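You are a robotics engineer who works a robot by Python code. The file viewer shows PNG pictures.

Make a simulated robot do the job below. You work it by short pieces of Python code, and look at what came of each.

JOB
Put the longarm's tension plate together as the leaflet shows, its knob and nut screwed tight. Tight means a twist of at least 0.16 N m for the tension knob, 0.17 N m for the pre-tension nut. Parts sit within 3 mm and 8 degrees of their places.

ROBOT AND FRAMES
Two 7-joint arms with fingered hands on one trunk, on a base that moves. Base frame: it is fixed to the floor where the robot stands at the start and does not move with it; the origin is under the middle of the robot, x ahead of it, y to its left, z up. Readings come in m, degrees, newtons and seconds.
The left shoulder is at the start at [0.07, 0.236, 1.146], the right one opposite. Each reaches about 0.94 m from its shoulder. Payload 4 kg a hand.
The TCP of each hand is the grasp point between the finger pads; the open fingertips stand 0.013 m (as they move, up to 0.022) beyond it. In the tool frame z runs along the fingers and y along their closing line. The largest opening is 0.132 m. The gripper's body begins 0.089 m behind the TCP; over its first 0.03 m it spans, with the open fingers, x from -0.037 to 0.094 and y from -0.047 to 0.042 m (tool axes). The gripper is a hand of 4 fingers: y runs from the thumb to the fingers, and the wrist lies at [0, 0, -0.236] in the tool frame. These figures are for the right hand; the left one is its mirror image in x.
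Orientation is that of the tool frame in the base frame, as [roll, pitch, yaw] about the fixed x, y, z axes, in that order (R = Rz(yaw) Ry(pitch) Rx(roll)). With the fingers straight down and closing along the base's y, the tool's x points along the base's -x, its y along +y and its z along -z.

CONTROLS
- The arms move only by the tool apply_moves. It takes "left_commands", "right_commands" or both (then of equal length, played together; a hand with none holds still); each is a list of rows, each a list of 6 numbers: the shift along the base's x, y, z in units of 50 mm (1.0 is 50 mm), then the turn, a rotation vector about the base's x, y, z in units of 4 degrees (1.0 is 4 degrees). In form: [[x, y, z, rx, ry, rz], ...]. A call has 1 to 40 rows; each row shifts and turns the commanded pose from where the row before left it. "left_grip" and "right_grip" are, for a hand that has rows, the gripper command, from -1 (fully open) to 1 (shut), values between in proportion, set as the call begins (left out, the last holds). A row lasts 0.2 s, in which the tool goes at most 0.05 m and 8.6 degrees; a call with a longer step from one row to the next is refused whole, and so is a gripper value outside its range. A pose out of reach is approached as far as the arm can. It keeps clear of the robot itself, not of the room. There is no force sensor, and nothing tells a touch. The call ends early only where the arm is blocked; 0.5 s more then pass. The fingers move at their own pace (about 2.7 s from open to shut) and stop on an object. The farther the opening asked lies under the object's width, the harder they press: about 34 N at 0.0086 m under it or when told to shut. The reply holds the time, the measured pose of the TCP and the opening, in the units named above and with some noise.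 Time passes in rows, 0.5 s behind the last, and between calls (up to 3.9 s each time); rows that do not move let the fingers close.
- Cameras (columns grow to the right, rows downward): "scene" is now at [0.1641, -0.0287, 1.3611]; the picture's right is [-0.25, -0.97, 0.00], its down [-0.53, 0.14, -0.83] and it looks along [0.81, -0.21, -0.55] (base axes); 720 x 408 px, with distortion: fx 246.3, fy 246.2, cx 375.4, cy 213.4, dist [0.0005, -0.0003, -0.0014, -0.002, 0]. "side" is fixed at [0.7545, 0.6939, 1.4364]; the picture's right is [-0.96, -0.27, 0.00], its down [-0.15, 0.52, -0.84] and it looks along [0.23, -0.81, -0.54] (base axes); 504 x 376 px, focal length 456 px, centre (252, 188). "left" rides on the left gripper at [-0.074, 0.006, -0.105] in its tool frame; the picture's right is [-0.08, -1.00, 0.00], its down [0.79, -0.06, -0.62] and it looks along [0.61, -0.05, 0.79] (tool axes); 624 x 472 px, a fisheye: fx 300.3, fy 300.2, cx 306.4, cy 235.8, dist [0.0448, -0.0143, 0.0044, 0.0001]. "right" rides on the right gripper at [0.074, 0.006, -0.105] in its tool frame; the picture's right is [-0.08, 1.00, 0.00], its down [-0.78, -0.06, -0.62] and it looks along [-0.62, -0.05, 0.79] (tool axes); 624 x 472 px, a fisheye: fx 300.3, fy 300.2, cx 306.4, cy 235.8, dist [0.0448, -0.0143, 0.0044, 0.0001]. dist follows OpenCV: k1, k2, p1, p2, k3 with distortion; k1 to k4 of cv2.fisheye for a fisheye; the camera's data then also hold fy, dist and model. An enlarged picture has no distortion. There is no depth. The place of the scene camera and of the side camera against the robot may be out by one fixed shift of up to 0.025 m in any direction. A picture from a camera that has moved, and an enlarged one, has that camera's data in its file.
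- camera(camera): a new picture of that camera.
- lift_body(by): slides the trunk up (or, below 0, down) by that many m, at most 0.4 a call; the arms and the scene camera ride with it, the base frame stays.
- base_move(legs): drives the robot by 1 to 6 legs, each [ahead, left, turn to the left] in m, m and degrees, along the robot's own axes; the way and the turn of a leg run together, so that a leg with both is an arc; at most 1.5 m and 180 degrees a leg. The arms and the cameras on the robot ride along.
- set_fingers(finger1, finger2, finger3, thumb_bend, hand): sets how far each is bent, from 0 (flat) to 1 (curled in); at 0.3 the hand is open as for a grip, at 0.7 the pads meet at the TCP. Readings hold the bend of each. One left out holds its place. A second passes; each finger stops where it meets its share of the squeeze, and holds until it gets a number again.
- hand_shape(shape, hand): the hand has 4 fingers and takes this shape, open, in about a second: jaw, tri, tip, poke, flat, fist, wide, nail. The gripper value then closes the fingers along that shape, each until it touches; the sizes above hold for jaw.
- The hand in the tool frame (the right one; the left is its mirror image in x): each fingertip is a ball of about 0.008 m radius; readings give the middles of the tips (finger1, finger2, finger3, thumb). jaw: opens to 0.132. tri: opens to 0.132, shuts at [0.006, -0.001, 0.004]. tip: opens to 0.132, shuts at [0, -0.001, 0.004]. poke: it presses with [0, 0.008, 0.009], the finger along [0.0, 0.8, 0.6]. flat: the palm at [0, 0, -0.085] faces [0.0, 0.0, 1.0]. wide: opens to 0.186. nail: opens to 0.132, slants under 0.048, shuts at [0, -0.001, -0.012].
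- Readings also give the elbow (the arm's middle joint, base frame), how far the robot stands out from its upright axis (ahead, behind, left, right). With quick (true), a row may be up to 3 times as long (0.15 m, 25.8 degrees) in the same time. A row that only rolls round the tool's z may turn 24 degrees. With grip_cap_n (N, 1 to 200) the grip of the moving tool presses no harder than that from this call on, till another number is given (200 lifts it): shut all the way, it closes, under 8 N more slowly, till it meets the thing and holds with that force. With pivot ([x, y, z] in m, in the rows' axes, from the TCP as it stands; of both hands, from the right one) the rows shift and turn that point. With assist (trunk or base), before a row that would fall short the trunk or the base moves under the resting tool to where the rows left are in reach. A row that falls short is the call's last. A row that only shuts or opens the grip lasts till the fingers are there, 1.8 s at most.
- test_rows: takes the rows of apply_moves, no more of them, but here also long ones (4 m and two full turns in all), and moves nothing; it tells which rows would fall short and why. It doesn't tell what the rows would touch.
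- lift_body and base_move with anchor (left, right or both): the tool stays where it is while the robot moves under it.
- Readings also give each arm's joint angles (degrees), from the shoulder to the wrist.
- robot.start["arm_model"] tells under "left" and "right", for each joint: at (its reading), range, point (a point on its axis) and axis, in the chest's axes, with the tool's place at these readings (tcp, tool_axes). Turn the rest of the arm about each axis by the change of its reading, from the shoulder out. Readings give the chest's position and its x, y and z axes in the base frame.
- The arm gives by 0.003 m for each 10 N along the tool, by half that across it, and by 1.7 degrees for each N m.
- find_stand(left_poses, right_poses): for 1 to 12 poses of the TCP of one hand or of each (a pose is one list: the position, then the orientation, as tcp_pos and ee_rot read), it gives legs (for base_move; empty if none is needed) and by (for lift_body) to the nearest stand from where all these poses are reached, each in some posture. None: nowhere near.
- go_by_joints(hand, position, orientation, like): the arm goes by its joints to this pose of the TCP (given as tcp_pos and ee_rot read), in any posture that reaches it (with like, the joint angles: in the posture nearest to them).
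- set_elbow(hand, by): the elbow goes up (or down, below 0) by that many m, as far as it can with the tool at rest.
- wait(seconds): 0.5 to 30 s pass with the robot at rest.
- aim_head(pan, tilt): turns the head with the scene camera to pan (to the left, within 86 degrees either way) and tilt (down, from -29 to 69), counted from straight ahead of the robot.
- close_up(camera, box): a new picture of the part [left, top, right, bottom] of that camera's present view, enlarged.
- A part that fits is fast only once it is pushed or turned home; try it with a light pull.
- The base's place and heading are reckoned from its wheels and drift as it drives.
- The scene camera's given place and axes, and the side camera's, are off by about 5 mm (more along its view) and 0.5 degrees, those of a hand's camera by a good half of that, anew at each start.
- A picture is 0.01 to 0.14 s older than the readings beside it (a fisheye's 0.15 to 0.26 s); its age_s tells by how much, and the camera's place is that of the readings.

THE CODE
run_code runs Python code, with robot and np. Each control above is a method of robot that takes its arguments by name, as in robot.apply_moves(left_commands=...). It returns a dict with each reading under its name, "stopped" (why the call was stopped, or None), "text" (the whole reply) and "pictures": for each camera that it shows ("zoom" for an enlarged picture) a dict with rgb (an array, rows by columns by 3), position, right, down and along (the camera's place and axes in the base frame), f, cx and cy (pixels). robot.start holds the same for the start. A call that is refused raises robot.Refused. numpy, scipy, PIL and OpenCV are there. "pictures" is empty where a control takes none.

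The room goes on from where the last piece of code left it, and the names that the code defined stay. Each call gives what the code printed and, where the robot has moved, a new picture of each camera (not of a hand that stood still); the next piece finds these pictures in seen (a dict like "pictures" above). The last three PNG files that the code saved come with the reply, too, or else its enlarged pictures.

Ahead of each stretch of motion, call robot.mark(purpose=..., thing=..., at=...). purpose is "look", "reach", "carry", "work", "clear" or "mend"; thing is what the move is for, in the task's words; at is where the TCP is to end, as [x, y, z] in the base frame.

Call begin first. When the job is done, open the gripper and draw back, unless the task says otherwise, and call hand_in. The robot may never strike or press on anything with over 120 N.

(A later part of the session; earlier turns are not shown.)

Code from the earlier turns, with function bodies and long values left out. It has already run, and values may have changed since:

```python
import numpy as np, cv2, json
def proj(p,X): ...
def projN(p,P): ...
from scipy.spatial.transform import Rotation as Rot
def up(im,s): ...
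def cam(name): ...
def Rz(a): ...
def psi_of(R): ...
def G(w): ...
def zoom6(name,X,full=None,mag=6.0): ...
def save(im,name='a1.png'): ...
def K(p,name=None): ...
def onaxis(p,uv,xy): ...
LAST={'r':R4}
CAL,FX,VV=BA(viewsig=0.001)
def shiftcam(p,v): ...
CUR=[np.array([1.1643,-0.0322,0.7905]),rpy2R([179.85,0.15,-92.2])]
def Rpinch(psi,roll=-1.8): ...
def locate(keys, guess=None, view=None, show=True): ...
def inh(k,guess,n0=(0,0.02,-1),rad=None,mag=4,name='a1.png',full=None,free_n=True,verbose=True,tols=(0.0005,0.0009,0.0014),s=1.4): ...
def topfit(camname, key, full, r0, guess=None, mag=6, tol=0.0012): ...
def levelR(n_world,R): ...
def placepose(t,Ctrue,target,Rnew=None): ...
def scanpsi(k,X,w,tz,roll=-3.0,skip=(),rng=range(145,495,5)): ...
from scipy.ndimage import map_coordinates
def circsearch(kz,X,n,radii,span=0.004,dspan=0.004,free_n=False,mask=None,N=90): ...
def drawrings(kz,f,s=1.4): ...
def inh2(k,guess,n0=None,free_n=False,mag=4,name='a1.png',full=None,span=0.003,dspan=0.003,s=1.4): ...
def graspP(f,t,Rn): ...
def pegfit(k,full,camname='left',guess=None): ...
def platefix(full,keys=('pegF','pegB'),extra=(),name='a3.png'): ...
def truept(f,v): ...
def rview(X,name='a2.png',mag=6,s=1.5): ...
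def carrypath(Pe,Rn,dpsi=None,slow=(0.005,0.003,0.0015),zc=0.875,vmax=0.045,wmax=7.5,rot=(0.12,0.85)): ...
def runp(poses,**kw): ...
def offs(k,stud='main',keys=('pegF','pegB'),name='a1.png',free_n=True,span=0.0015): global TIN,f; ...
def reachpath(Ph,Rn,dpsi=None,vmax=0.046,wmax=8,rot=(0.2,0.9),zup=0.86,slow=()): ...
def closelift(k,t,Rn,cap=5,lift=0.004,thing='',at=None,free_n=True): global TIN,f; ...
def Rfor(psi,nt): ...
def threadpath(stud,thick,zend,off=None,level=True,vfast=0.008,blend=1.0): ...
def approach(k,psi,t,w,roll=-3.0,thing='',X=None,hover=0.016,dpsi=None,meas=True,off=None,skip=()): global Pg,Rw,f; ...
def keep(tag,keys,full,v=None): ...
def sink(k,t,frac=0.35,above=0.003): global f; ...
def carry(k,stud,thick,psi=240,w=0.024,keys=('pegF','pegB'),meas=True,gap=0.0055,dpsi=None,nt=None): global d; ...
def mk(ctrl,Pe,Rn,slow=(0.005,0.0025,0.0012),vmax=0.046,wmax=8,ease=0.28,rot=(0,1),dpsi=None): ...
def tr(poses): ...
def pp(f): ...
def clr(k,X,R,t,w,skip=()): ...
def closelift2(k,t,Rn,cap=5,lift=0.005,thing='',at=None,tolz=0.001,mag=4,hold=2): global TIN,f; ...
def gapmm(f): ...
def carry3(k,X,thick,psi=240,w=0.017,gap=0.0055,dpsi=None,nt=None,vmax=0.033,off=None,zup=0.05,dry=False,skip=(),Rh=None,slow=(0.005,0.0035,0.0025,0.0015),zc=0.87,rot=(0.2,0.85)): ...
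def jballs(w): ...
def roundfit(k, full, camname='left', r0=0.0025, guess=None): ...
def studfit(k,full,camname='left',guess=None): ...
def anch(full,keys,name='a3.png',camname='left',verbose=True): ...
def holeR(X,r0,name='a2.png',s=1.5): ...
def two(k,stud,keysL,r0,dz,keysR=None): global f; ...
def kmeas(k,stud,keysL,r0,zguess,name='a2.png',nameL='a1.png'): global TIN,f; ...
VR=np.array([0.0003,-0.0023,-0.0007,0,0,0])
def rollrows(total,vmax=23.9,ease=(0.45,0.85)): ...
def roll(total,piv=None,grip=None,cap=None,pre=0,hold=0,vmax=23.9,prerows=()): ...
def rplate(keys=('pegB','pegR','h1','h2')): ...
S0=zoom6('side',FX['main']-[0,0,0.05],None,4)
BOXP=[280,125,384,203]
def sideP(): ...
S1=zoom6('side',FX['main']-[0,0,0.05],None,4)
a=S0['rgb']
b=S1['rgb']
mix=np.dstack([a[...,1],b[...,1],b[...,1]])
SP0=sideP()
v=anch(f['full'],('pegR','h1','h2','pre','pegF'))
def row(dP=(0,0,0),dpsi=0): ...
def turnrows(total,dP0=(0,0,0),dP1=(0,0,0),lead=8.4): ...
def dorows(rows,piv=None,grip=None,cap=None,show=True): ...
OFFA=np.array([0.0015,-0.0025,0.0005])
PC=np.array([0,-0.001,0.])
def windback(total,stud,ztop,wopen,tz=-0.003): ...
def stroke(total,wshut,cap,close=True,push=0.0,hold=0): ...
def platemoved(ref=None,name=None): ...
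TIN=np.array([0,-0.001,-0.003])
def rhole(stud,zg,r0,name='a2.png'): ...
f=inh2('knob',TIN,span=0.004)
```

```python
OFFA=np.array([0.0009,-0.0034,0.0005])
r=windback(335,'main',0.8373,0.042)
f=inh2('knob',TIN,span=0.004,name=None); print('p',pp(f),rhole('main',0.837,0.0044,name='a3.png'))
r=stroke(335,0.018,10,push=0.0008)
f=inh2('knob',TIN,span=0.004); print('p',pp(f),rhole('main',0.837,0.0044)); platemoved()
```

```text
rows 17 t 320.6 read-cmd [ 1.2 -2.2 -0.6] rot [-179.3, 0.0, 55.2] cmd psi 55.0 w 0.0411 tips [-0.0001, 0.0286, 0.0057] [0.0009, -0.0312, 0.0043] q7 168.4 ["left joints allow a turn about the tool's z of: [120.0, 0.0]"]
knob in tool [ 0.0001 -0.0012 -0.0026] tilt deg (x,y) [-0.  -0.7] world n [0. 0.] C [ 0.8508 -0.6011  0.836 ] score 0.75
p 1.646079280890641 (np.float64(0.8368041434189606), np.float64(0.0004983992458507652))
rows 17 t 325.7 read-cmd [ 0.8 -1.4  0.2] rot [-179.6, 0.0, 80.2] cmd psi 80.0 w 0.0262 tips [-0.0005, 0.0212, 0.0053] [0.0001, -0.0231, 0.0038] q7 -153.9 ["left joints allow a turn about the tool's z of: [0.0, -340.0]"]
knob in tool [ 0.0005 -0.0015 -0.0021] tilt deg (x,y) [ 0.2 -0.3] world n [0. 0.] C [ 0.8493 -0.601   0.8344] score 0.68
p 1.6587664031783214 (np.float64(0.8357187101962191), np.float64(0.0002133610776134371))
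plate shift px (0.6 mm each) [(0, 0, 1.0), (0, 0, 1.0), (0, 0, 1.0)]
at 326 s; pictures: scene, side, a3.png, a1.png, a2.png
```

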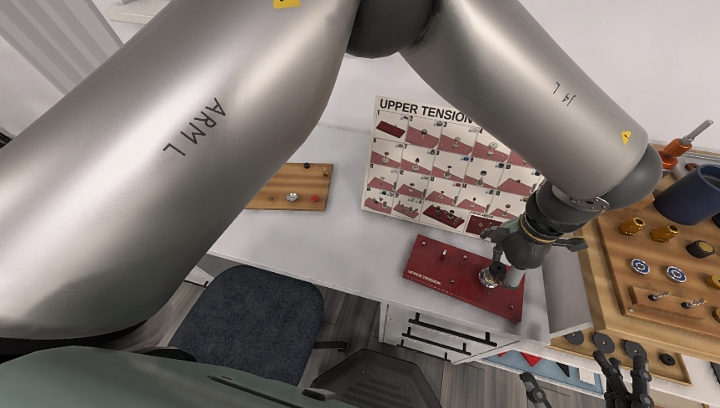

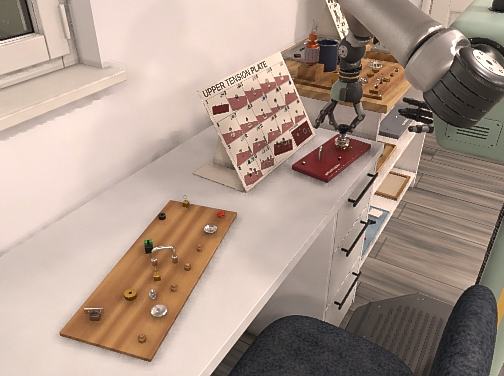

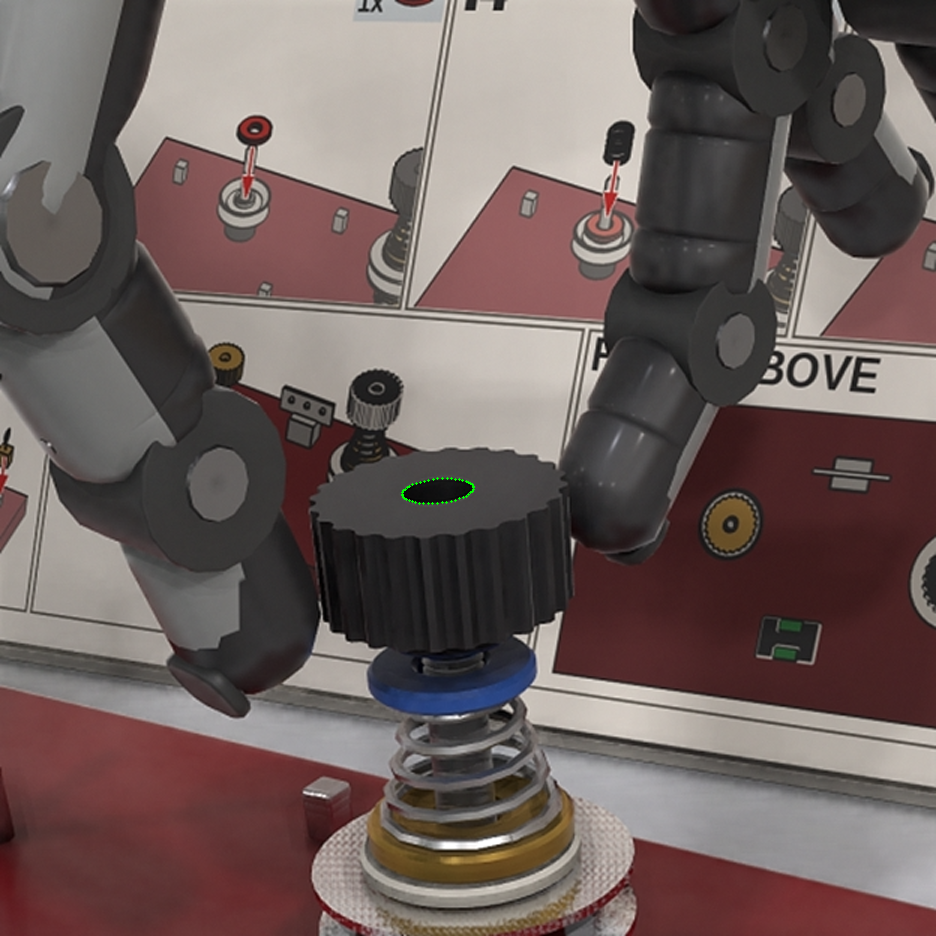

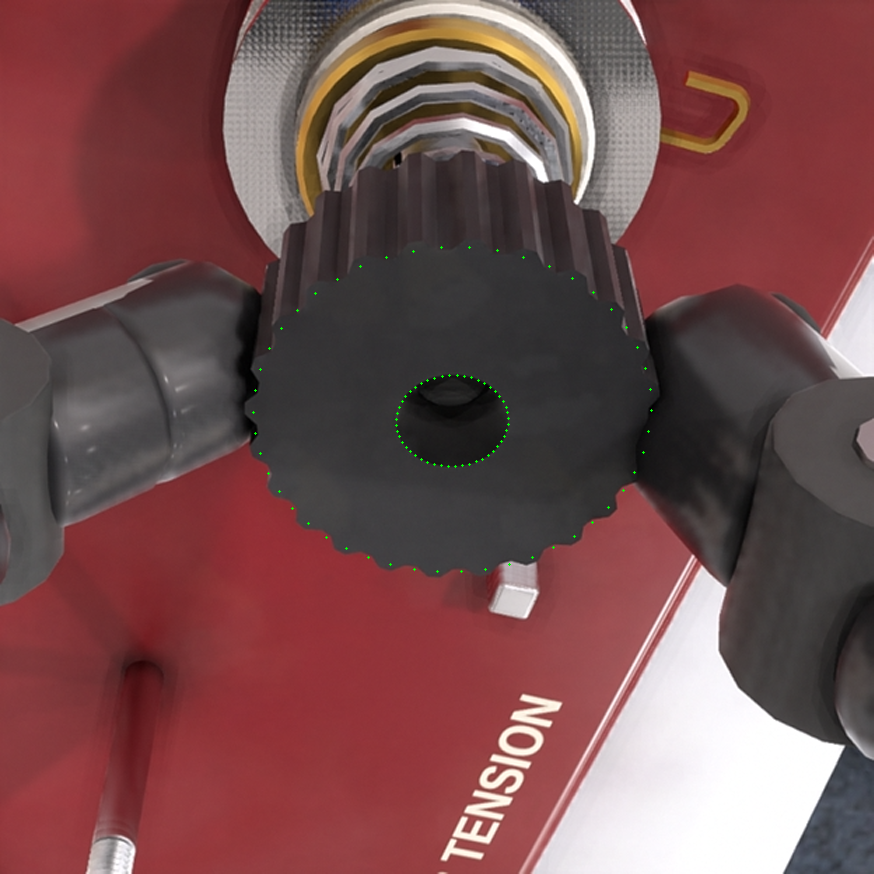

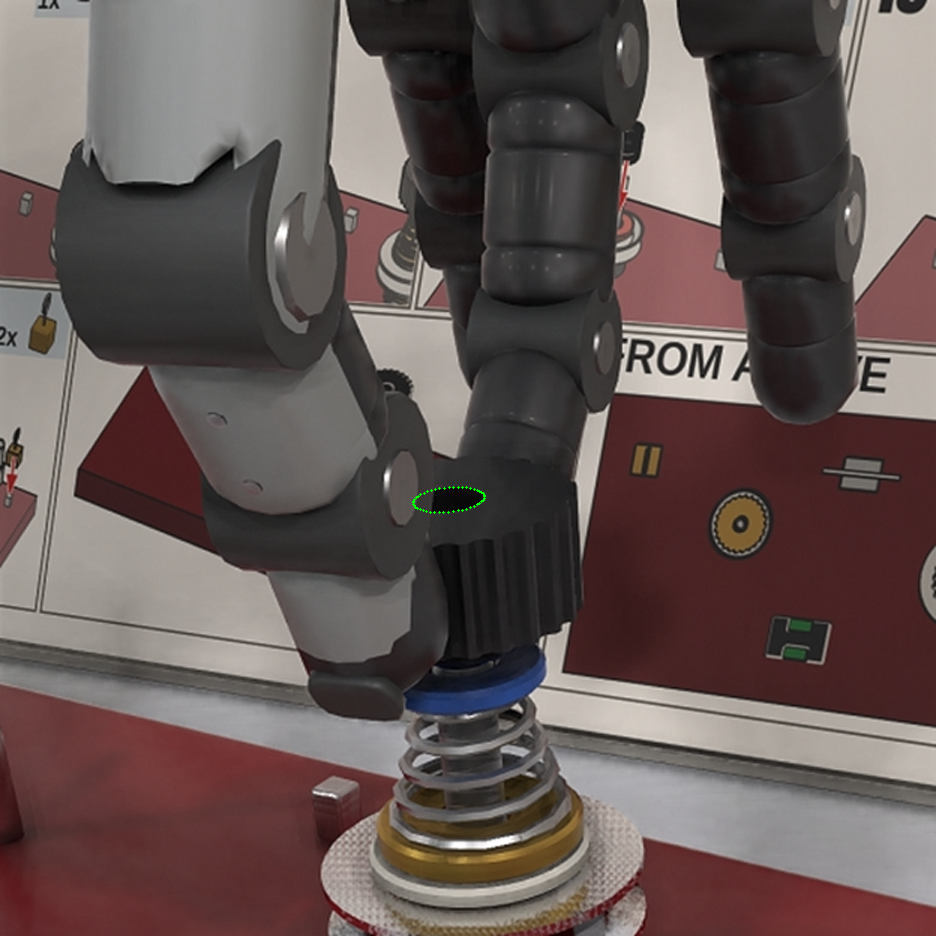

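```python
def teeth(f,r=0.0156,N=24):
    # phase of the knurl (degrees, mod 360/N) in the tool frame, from the top face's outline
    th=np.radians(np.arange(0,360,1.0)); ex=f['R'][:,0].copy(); ex[2]=0; ex/=np.linalg.norm(ex); ey=np.cross([0,0,1.],ex)
    X=f['C']+r*(np.cos(th)[:,None]*ex+np.sin(th)[:,None]*ey); uv,_=projN(f['kz'],X); g=cv2.GaussianBlur(f['kz']['rgb'].astype(np.float32),(0,0),1)
    c=np.stack([map_coordinates(g[...,i],[uv[:,1]-0.5,uv[:,0]-0.5],order=1) for i in range(3)],1)
    uv0,_=projN(f['kz'],f['C']+0.7*(X-f['C'])); c0=np.stack([map_coordinates(g[...,i],[uv0[:,1]-0.5,uv0[:,0]-0.5],order=1) for i in range(3)],1)
    d=np.linalg.norm(c-c0,axis=1); w=(np.cos(th)>0.45); a=(-(d-d[w].mean())*w*np.exp(1j*N*th)).sum()
    return round(float(np.degrees(np.angle(a))/N),2)
r=windback(335,'main',0.836,0.042)
f=inh2('knob',TIN,span=0.004,name=None); print('p',pp(f),'teeth',teeth(f),rhole('main',0.836,0.0044,name='a3.png'))
r=stroke(335,0.018,10,push=0.0008)
f=inh2('knob',TIN,span=0.004); print('p',pp(f),'teeth',teeth(f),rhole('main',0.835,0.0044)); platemoved()
```

```text
rows 17 t 331.3 read-cmd [ 0.6 -1.8  0.7] rot [-179.4, -0.1, 54.7] cmd psi 55.0 w 0.0412 tips [-0.0003, 0.0294, 0.0054] [0.0001, -0.0308, 0.004] q7 167.4 ["left joints allow a turn about the tool's z of: [130.0, 0.0]"]
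knob in tool [ 0.0005 -0.0012 -0.0016] tilt deg (x,y) [ 0.1 -0.6] world n [0. 0.] C [ 0.8486 -0.6022  0.8342] score 0.72
p 1.4054483126419446 teeth -5.13 (np.float64(0.8358358115739528), np.float64(0.0003351111410777044))
rows 17 t 335.8 read-cmd [-0.3 -2.4 -0.8] rot [-179.7, 0.0, 79.9] cmd psi 80.0 w 0.0259 tips [0.0, 0.0204, 0.0048] [-0.0001, -0.0228, 0.0044] q7 -155.5 ["left joints allow a turn about the tool's z of: [10.0, -340.0]"]
knob in tool [ 0.001  -0.001  -0.0022] tilt deg (x,y) [ 0.1 -0.3] world n [0. 0.] C [ 0.8475 -0.6014  0.8326] score 0.57
p 2.138598908525205 teeth -1.77 (np.float64(0.8345944676402989), np.float64(0.0005275627577783706))
plate shift px (0.6 mm each) [(0, 0, 1.0), (0, 0, 1.0), (0, 0, 1.0)]
at 336 s; pictures: scene, side, a3.png, a1.png, a2.png
```

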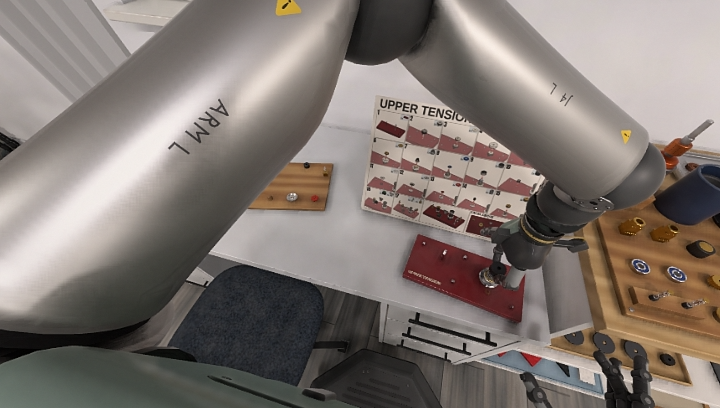

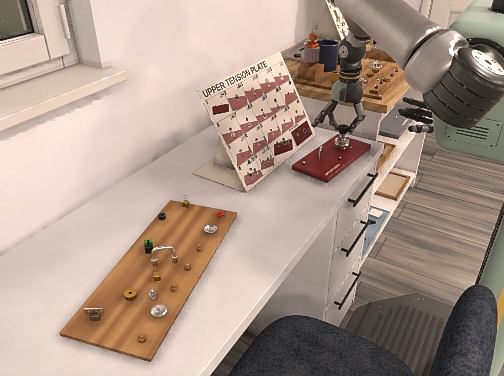

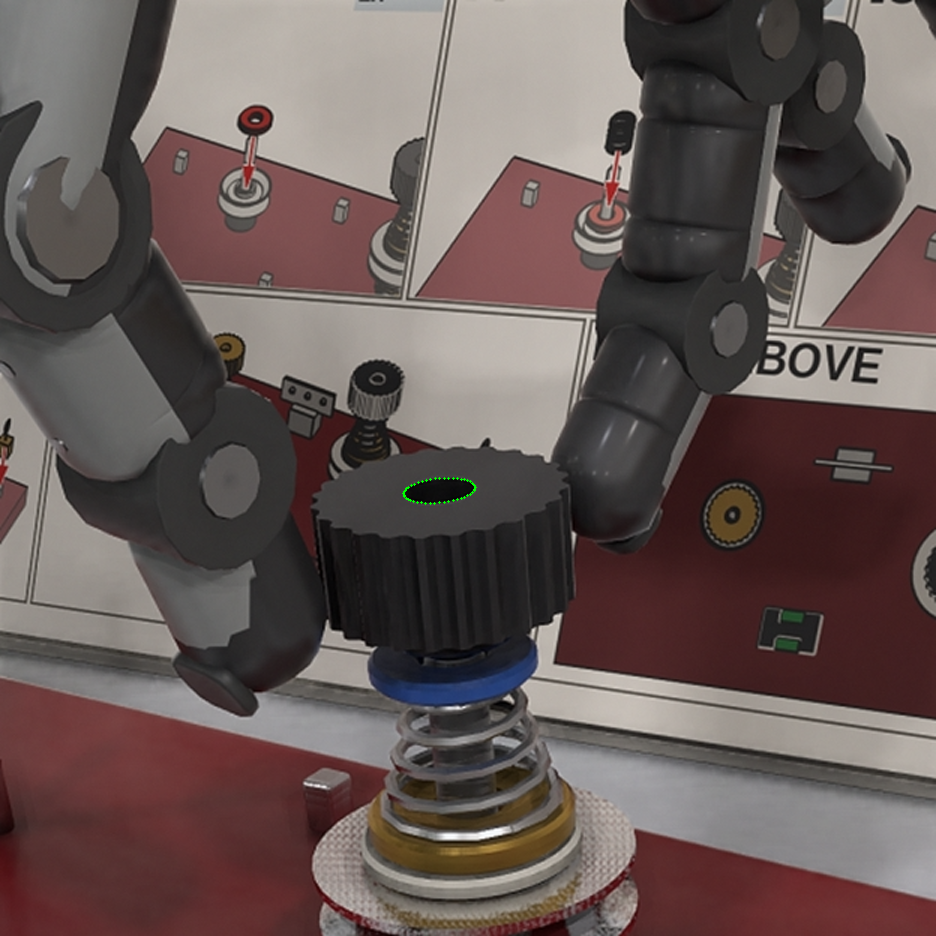

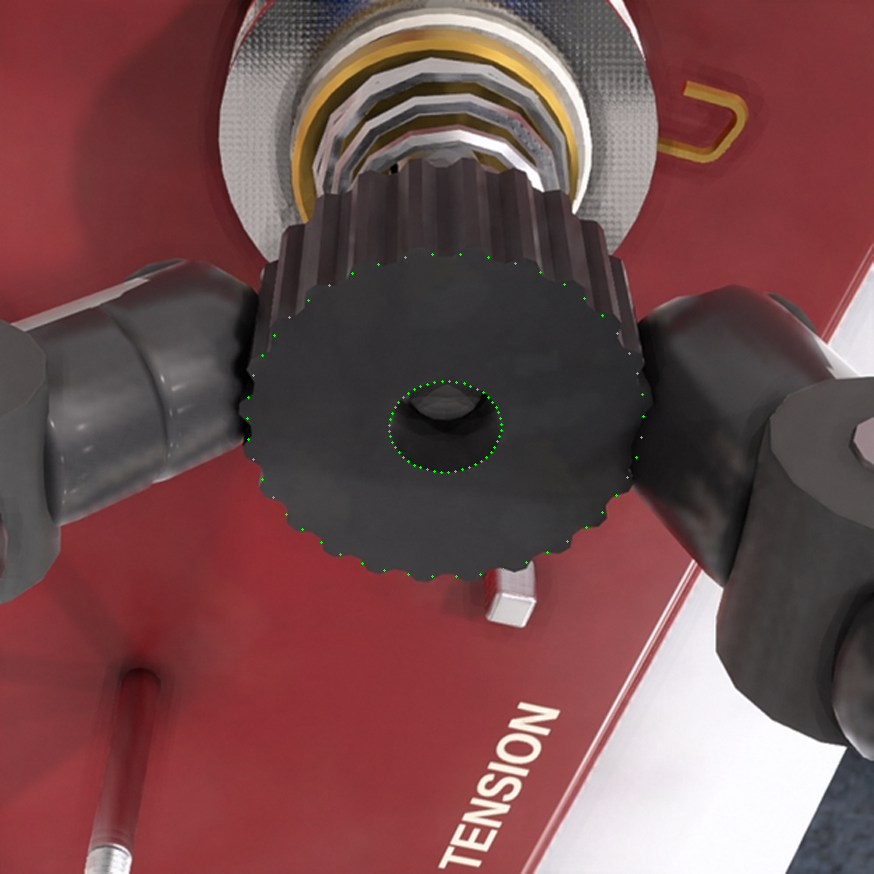

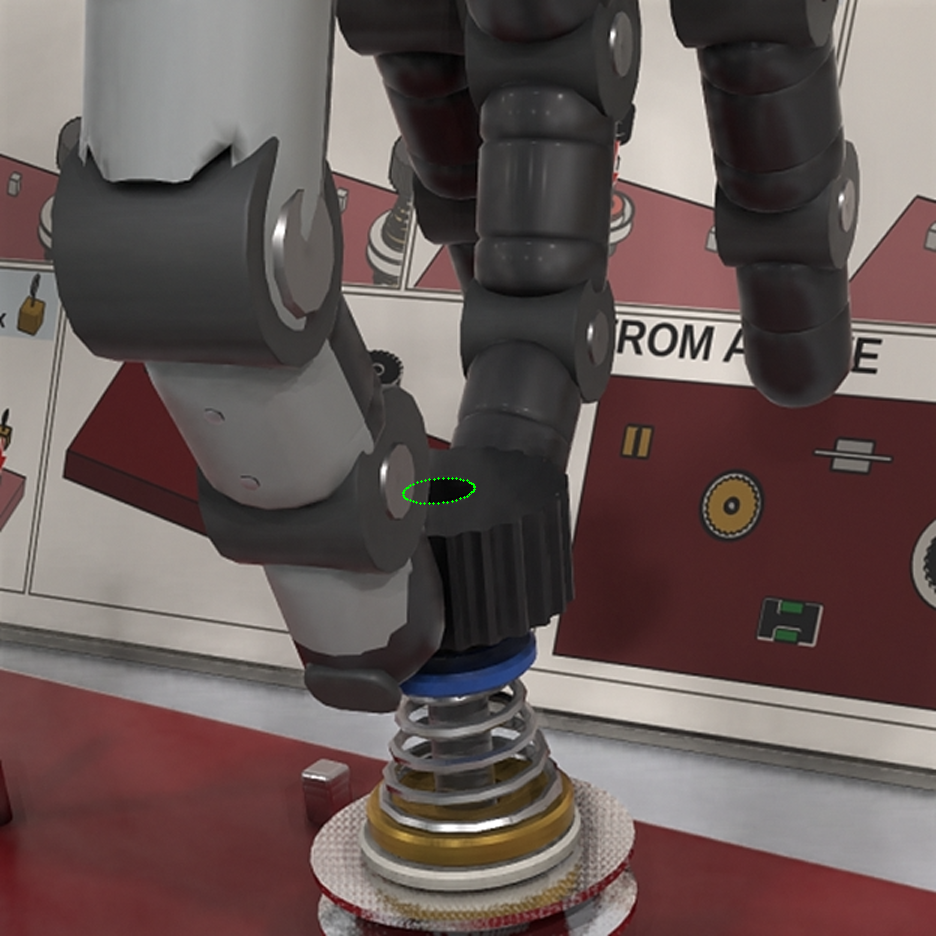

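```python
BOXK=[256,96,360,200]
def rbox(box): return robot.close_up(camera='right',box=box)['pictures']['zoom']
def yawtrue(f,keys):
    v=anch(f['full'],keys,name=None,verbose=False); R=Rot.from_rotvec(v[3:]).as_matrix()@f['R']; return psi_of(R)-psi_of(CUR[1]),v
r=windback(335,'main',0.8346,0.042)
f=inh2('knob',TIN,span=0.004,name=None); print('p',pp(f),'teeth',teeth(f),rhole('main',0.835,0.0044,name='a3.png')); K0=rbox(BOXK)
r=stroke(112.5,0.018,13,push=0.0004,hold=2)
f=inh2('knob',TIN,span=0.004); print('p',pp(f),'teeth',teeth(f),rhole('main',0.835,0.0044)); platemoved(); K1=rbox(BOXK)
```

```text
rows 17 t 340.6 read-cmd [ 1.  -1.9 -0.3] rot [-179.5, 0.0, 55.2] cmd psi 55.0 w 0.0421 tips [0.0006, 0.0291, 0.0048] [0.0004, -0.0305, 0.0041] q7 168.5 ["left joints allow a turn about the tool's z of: [120.0, 0.0]"]
knob in tool [ 0.0005 -0.0007 -0.0039] tilt deg (x,y) [-0.  -0.5] world n [0. 0.] C [ 0.848  -0.602   0.8342] score 0.61
p 2.8240372396977675 teeth -6.23 (np.float64(0.8347304704964565), np.float64(0.000577444093425362))
rows 10 t 343.4 read-cmd [ 1.2 -2.2 -0.3] rot [-179.7, 0.3, -57.3] cmd psi -57.5 w 0.0279 tips [0.0003, 0.0211, 0.0039] [-0.0003, -0.0211, 0.0034] q7 65.5 ["left joints allow a turn about the tool's z of: [20.0, -120.0]"]
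knob in tool [ 0.0027 -0.0007 -0.0028] tilt deg (x,y) [-0.3 -0.2] world n [0. 0.] C [ 0.8503 -0.6034  0.8327] score 0.55
p 3.8558071144986195 teeth 5.41 (np.float64(0.8266269946050095), np.float64(0.00014056343057155564))
plate shift px (0.6 mm each) [(0, 0, 0.99), (0, 0, 1.0), (0, 0, 1.0)]
at 343 s; pictures: scene, left, side, a3.png, a1.png, a2.png
```

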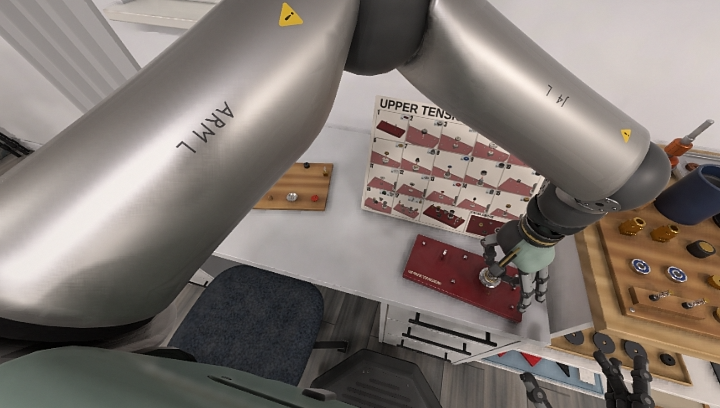

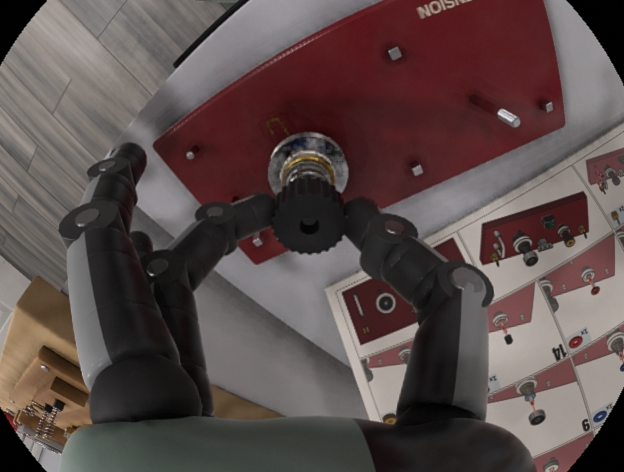

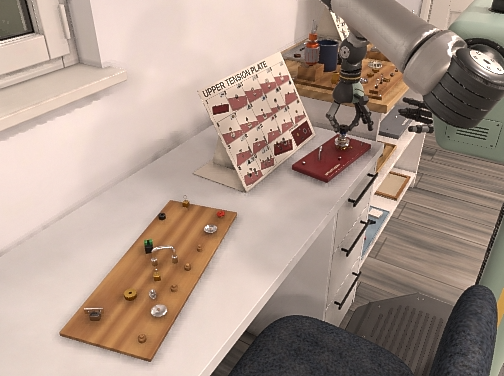

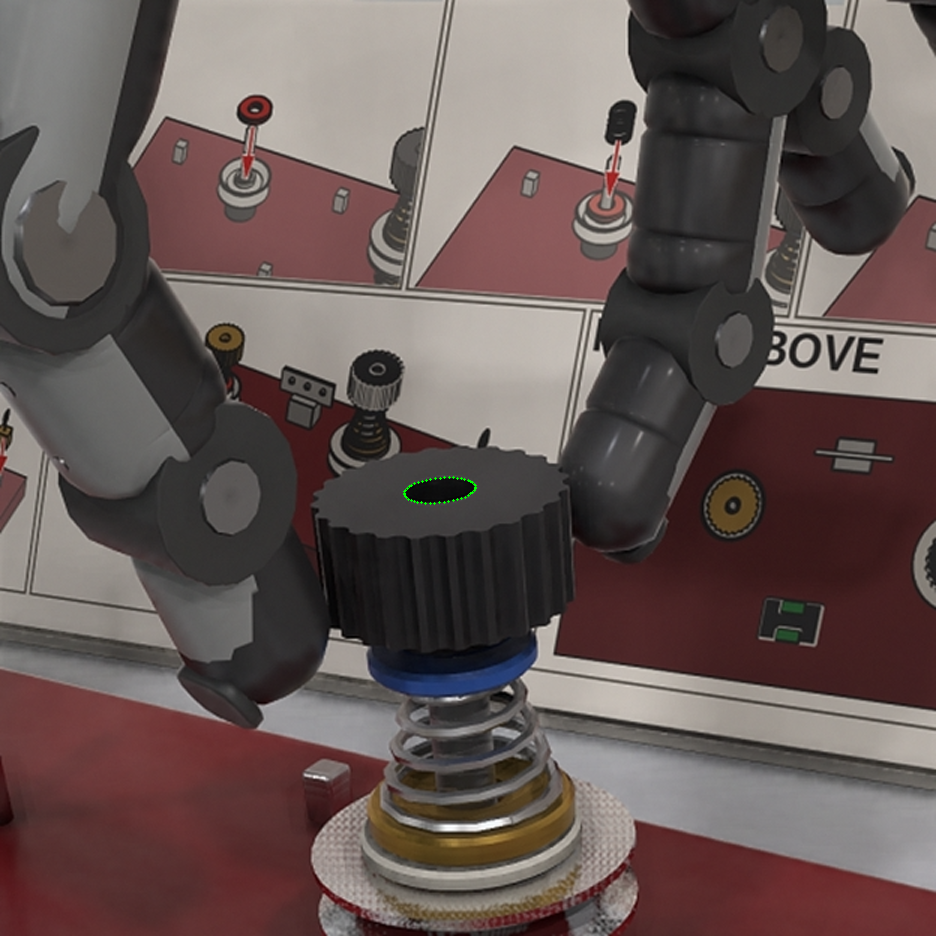

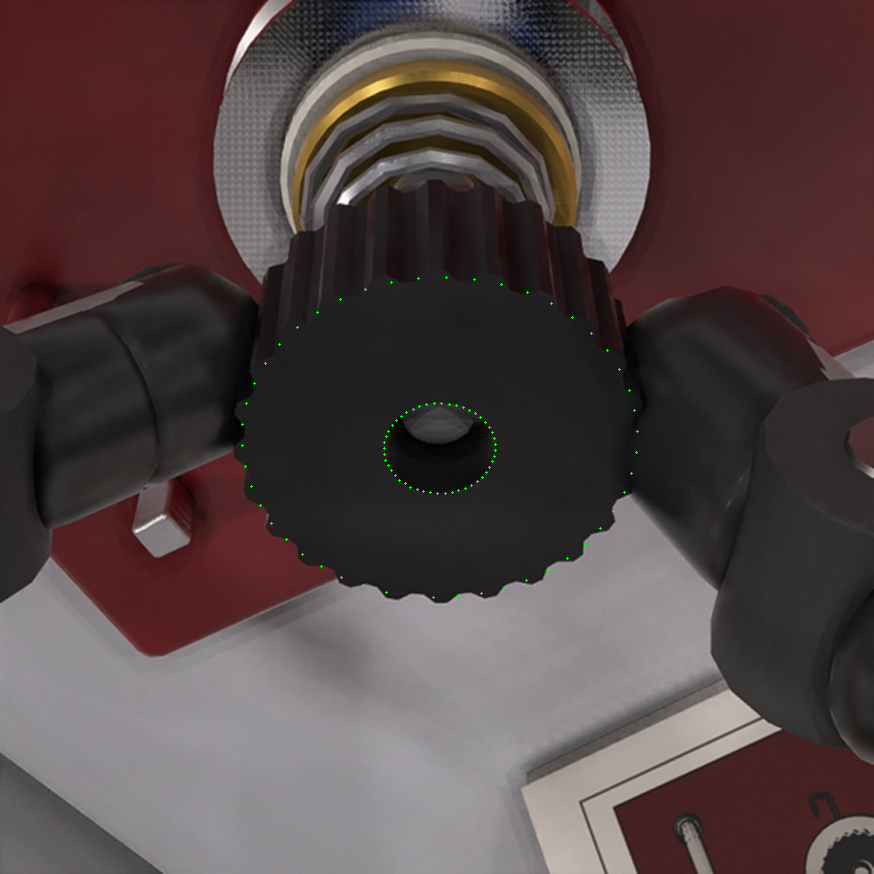

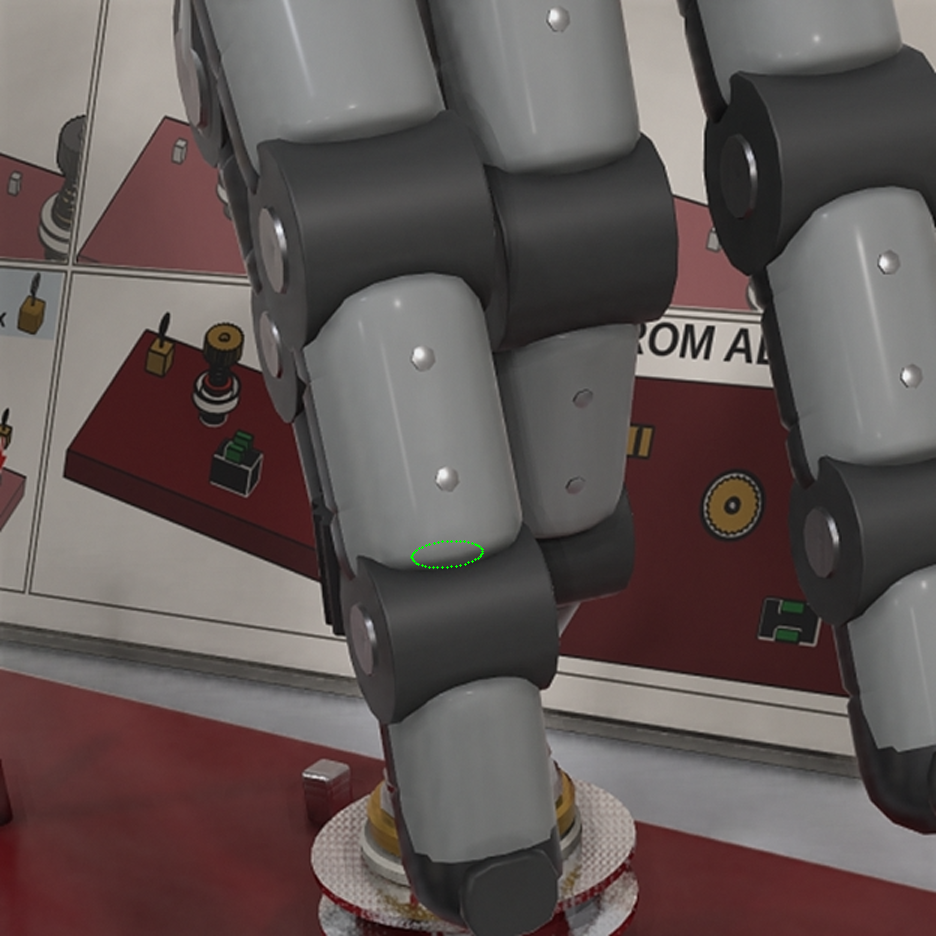

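```python
def depthin(k,stud,r0,keys,name='a1.png'):
    full=cam('left'); f_=inh2(k,TIN,span=0.004,name=None,mag=6,full=full)
    y,v=yawtrue(f_,keys); kz=shiftcam(f_['kz'],v)
    ff=circsearch(kz,truept(f_,v),[0,0,1],[(r0,0,1)],span=0.001,dspan=0.0003)
    z=onaxis(kz,proj(kz,ff['C']),FX[stud])
    im=f_['kz']['rgb']; u,w=proj(kz,ff['C']); c=cv2.getRectSubPix(im,(200,200),(float(u),float(w))); c=np.clip(c.astype(float)*2.5,0,255).astype(np.uint8)
    if name: save(up(c,4),name)
    Rt=Rot.from_rotvec(v[3:]).as_matrix()@f_['R']
    print('yaw-cmd',round((y+180)%360-180,3),'top z',np.round(z,5),'teeth world',round((teeth(f_)+psi_of(Rt))%15,2),'p',round(pp(f_),2)); return f_,v
for i in range(2): f,v=depthin('knob','main',0.0044,('pegF','pegB','h2','pre','pegL'))
v=anch(f['full'],('pegF','pegB','h2','pre','pegL'))
```

```text
knob in tool [ 0.0032 -0.0007 -0.0021] tilt deg (x,y) [-0.3 -0.2] world n [0. 0.] C [ 0.8506 -0.6038  0.832 ] score 0.47
yaw-cmd 0.457 top z [0.8347 0.0001] teeth world 8.53 p 3.88
knob in tool [ 0.0032 -0.0007 -0.0021] tilt deg (x,y) [-0.3 -0.2] world n [0. 0.] C [ 0.8506 -0.6038  0.832 ] score 0.48
yaw-cmd 0.454 top z [0.8347 0.0001] teeth world 8.51 p 3.87
pegF [1.  2.2]; pegB [0.8 1.7]; h2 [0.6 2.6]; pre [2.3 2. ]; pegL [1.8 1.7]; anchor [-1.01 -2.04 -0.24] [-0.11  0.    0.3 ] res [1.1 1.7 1.1 4.1 0.5]
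at 343 s; pictures: a1.png, a3.png
```

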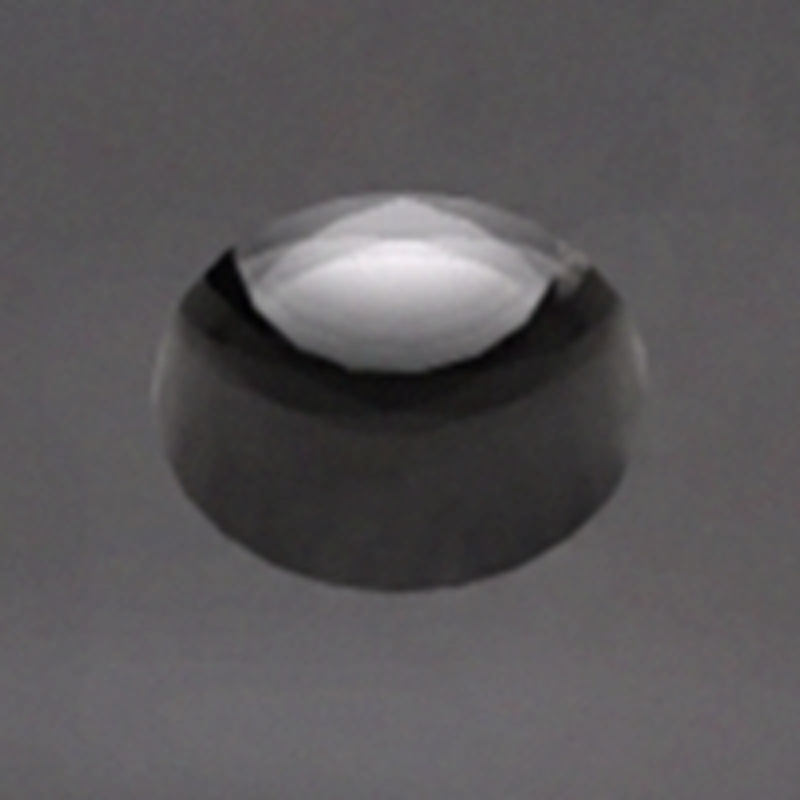

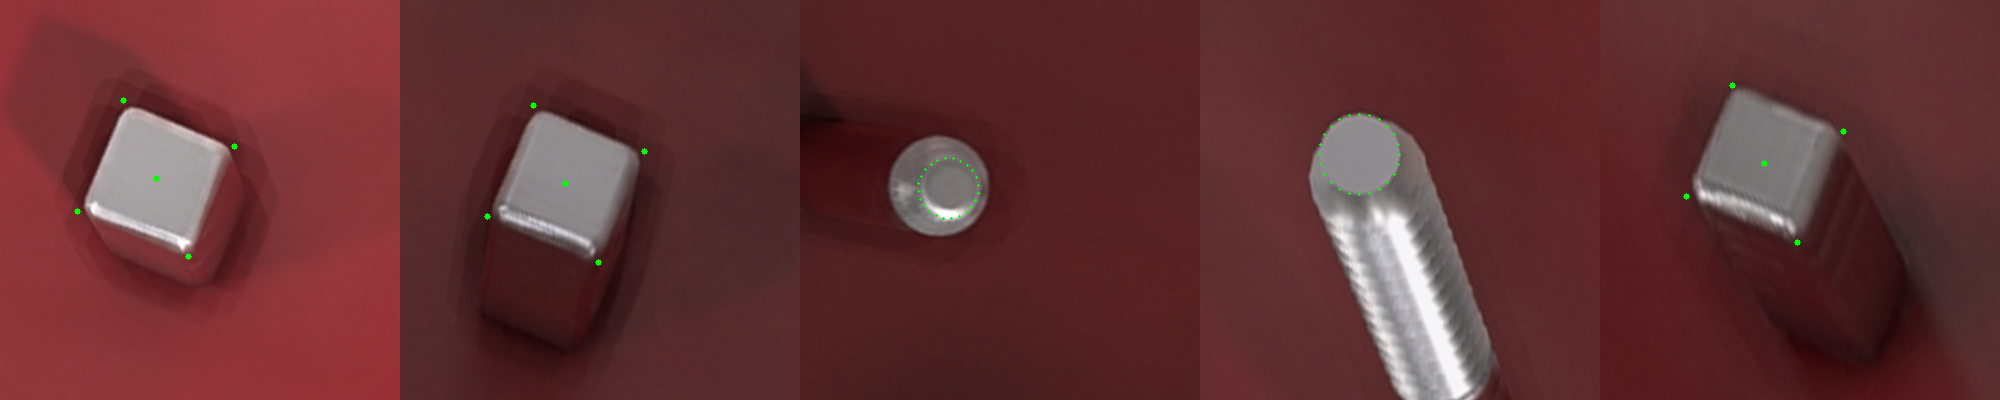

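```python
dx=CUR[1]@np.array([0.0018,0,0])
rows=[row()]+[row(dx/4,-5.625)]*4+[row()]
r=dorows(rows,piv=CUR[1]@PC,grip=G(0.016),cap=20)
f,v=depthin('knob','main',0.0044,('pegF','pegB','h2','pre','pegL'),name=None); save(drawrings(f['kz'],f,1.4),'a1.png'); platemoved()
```

```text
rows 6 t 344.9 read-cmd [ 1.6 -3.6  0.2] rot [-180.0, 0.3, -79.7] cmd psi -80.0 w 0.0278 tips [0.0001, 0.02, 0.0038] [-0.0003, -0.0211, 0.0034] q7 43.5 ["left joints allow a turn about the tool's z of: [10.0, -140.0]"]
knob in tool [ 0.0007 -0.0007 -0.0028] tilt deg (x,y) [-0.3 -0.1] world n [0. 0.] C [ 0.8505 -0.6044  0.8319] score 0.45
yaw-cmd 1.112 top z [0.8344 0.0001] teeth world 10.09 p 2.26
plate shift px (0.6 mm each) [(0, 0, 0.99), (0, 0, 1.0), (0, 0, 1.0)]
at 345 s; pictures: scene, left, side, a1.png
```

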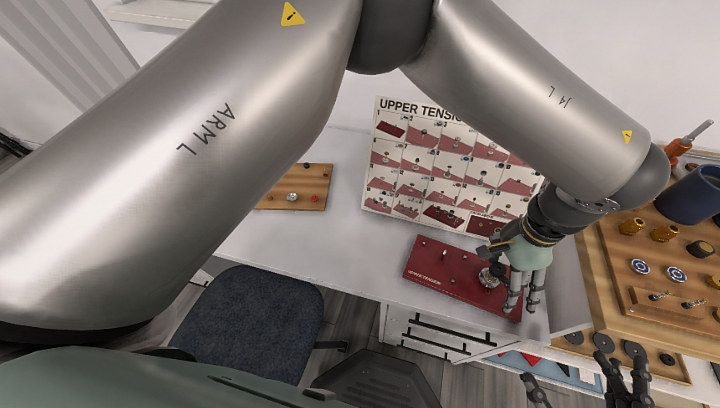

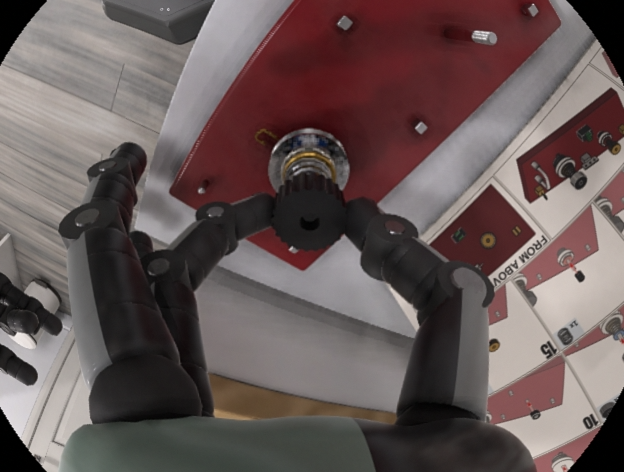

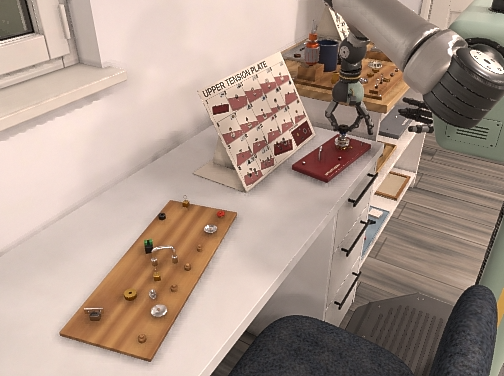

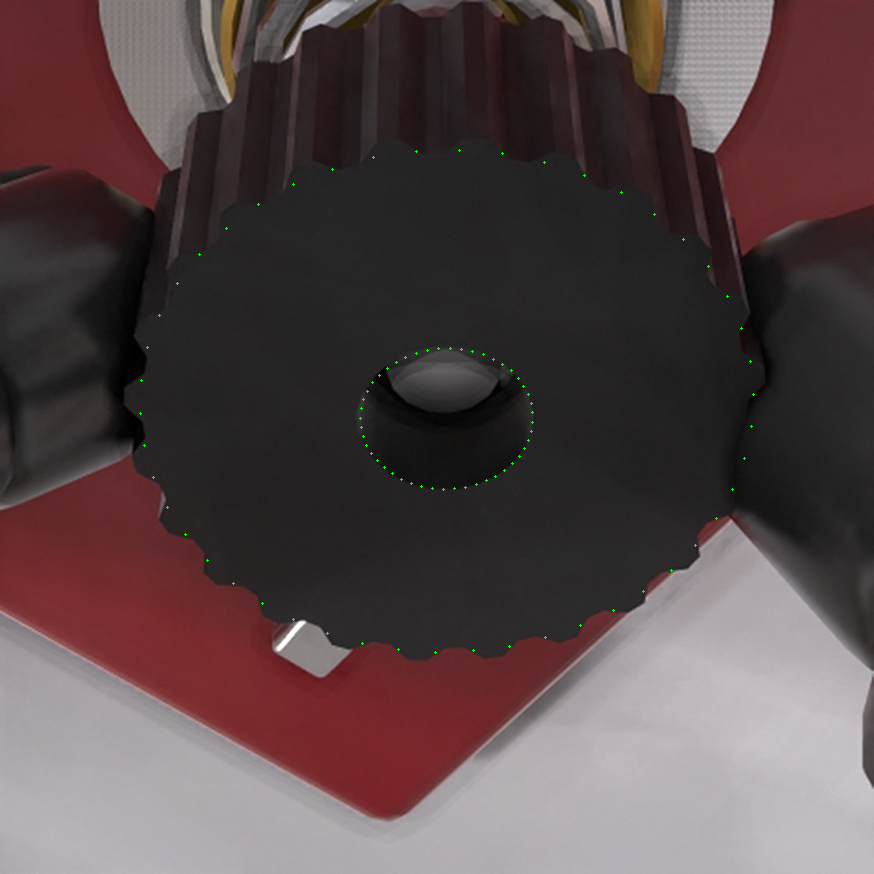

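```python
rows=[row(dpsi=-5.5)]*2+[row()]*3
r=dorows(rows,piv=CUR[1]@PC)
f,v=depthin('knob','main',0.0044,('pegF','pegB','h2','pre','pegL'),name=None); save(drawrings(f['kz'],f,1.4),'a1.png'); platemoved()
```

```text
rows 5 t 346.0 read-cmd [ 1.2 -4.7 -0.4] rot [-179.9, -0.2, -90.5] cmd psi -91.0 w 0.0278 tips [0.0001, 0.02, 0.0038] [-0.0003, -0.0211, 0.0034] q7 32.4 ["left joints allow a turn about the tool's z of: [20.0, -150.0]"]
knob in tool [-0.0028 -0.0008 -0.0039] tilt deg (x,y) [ 0.2 -0.2] world n [0. 0.] C [ 0.8495 -0.6042  0.8339] score 0.48
poor pegL 0.0
yaw-cmd 0.553 top z [0.8347 0.0001] teeth world 10.86 p 0.21
plate shift px (0.6 mm each) [(0, 0, 0.99), (0, 0, 1.0), (0, 0, 1.0)]
at 346 s; pictures: scene, left, side, a1.png
```

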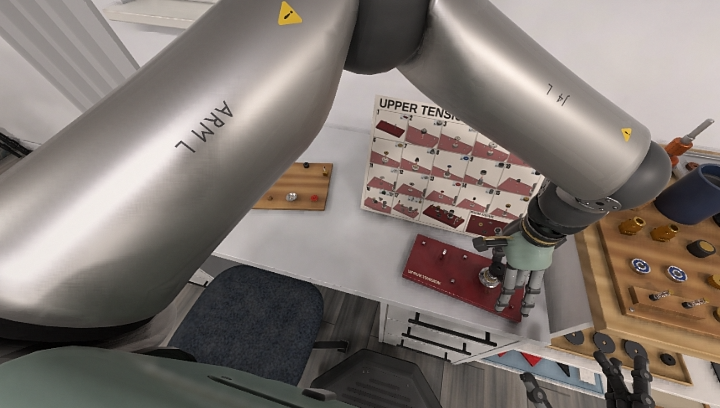

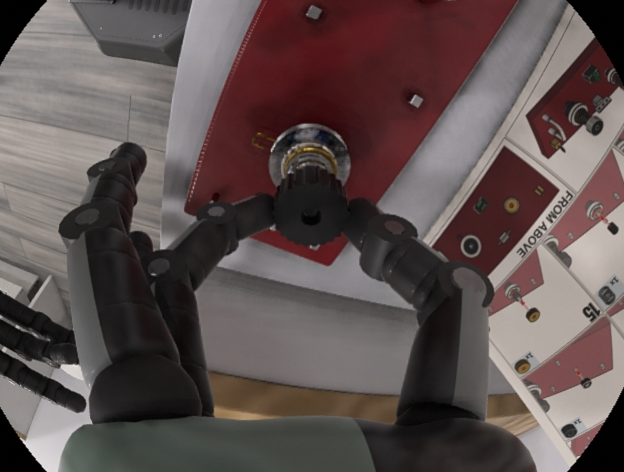

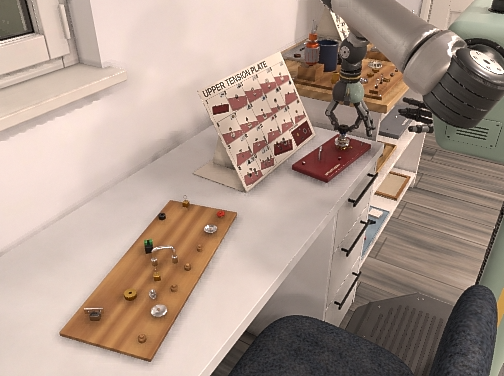

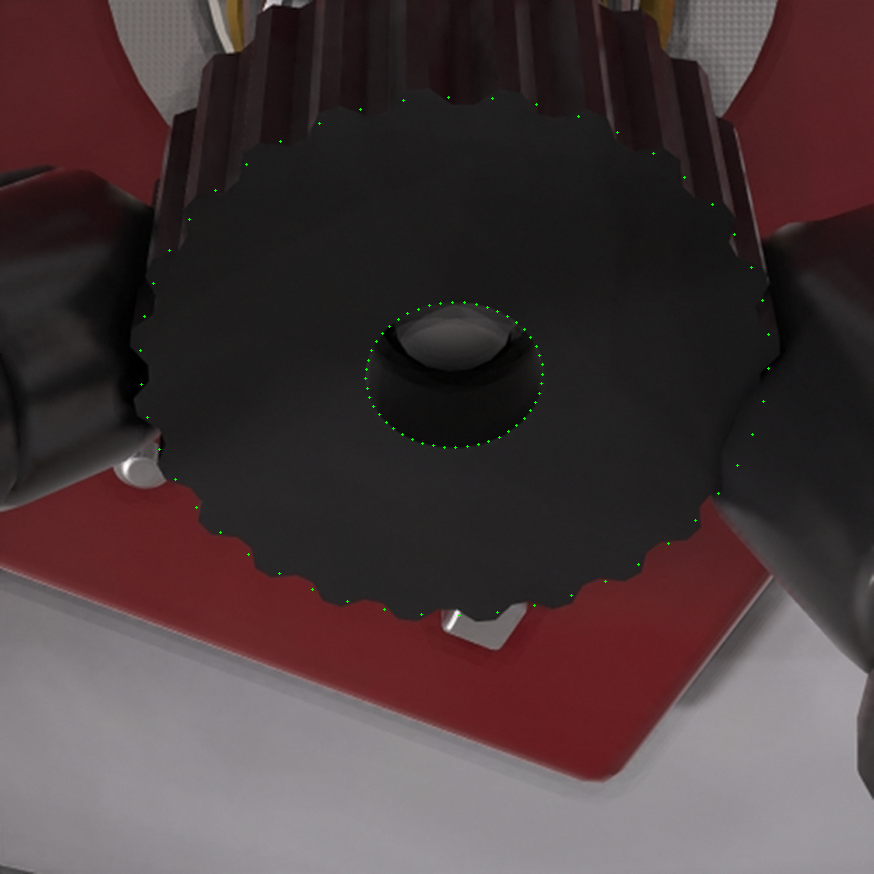

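```python
ys=[]
for keys in (('pegF','pegB','h2'),('pegF','pegB'),('pegF','pegB','h2','pre')):
    ys.append(yawtrue(f,keys)[0])
print('loaded',np.round(ys,3), 'teeth26',teeth(f,N=26))
f_loaded=f; q_loaded=LAST['r']['left_joint angles']
robot.mark(purpose='clear',thing='tension knob',at=[float(CUR[0][0]),float(CUR[0][1]),0.87])
r=dorows([row()]*3,grip=G(0.046))
f,v=depthin('knob','main',0.0044,('pegF','pegB','h2'),name=None); save(drawrings(f['kz'],f,1.4),'a1.png')
print('free',np.round([yawtrue(f,keys)[0] for keys in (('pegF','pegB','h2'),('pegF','pegB'),('pegF','pegB','h2','pre'))],3),'teeth26',teeth(f,N=26),q_loaded,r['left_joint angles'])
th=np.radians(np.arange(0,360,0.5)); X=f['C']+0.0156*np.c_[np.cos(th),np.sin(th),0*th]; uv,_=projN(f['kz'],X); c=map_coordinates(f['kz']['rgb'][...,0].astype(float),[uv[:,1],uv[:,0]],order=1); F=np.abs(np.fft.rfft(c-c.mean())); print('N teeth',np.argsort(-F[15:40])[:3]+15)
```

```text
loaded [0.524 0.523 0.556] teeth26 -3.2
rows 3 t 348.1 read-cmd [ 0.7 -1.4 -0.4] rot [-179.8, 0.0, -90.6] cmd psi -91.0 w 0.0477 tips [0.0007, 0.0317, 0.0045] [0.0006, -0.0326, 0.0034] q7 32.3 ["left joints allow a turn about the tool's z of: [20.0, -150.0]"]
knob in tool [ 0.0007 -0.001  -0.0035] tilt deg (x,y) [-0.1 -0.1] world n [0. 0.] C [ 0.8475 -0.6045  0.8331] score 0.48
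yaw-cmd 0.903 top z [0.8377 0.0008] teeth world 11.48 p 2.72
free [0.932 0.301 0.919] teeth26 -3.01 [114.5, -19.8, -116.1, 86.6, -56.2, 24.5, 32.4] [114.5, -19.8, -116.2, 86.7, -56.3, 24.6, 32.3]
N teeth [24 23 25]
at 348 s; pictures: scene, left, side, a1.png
```

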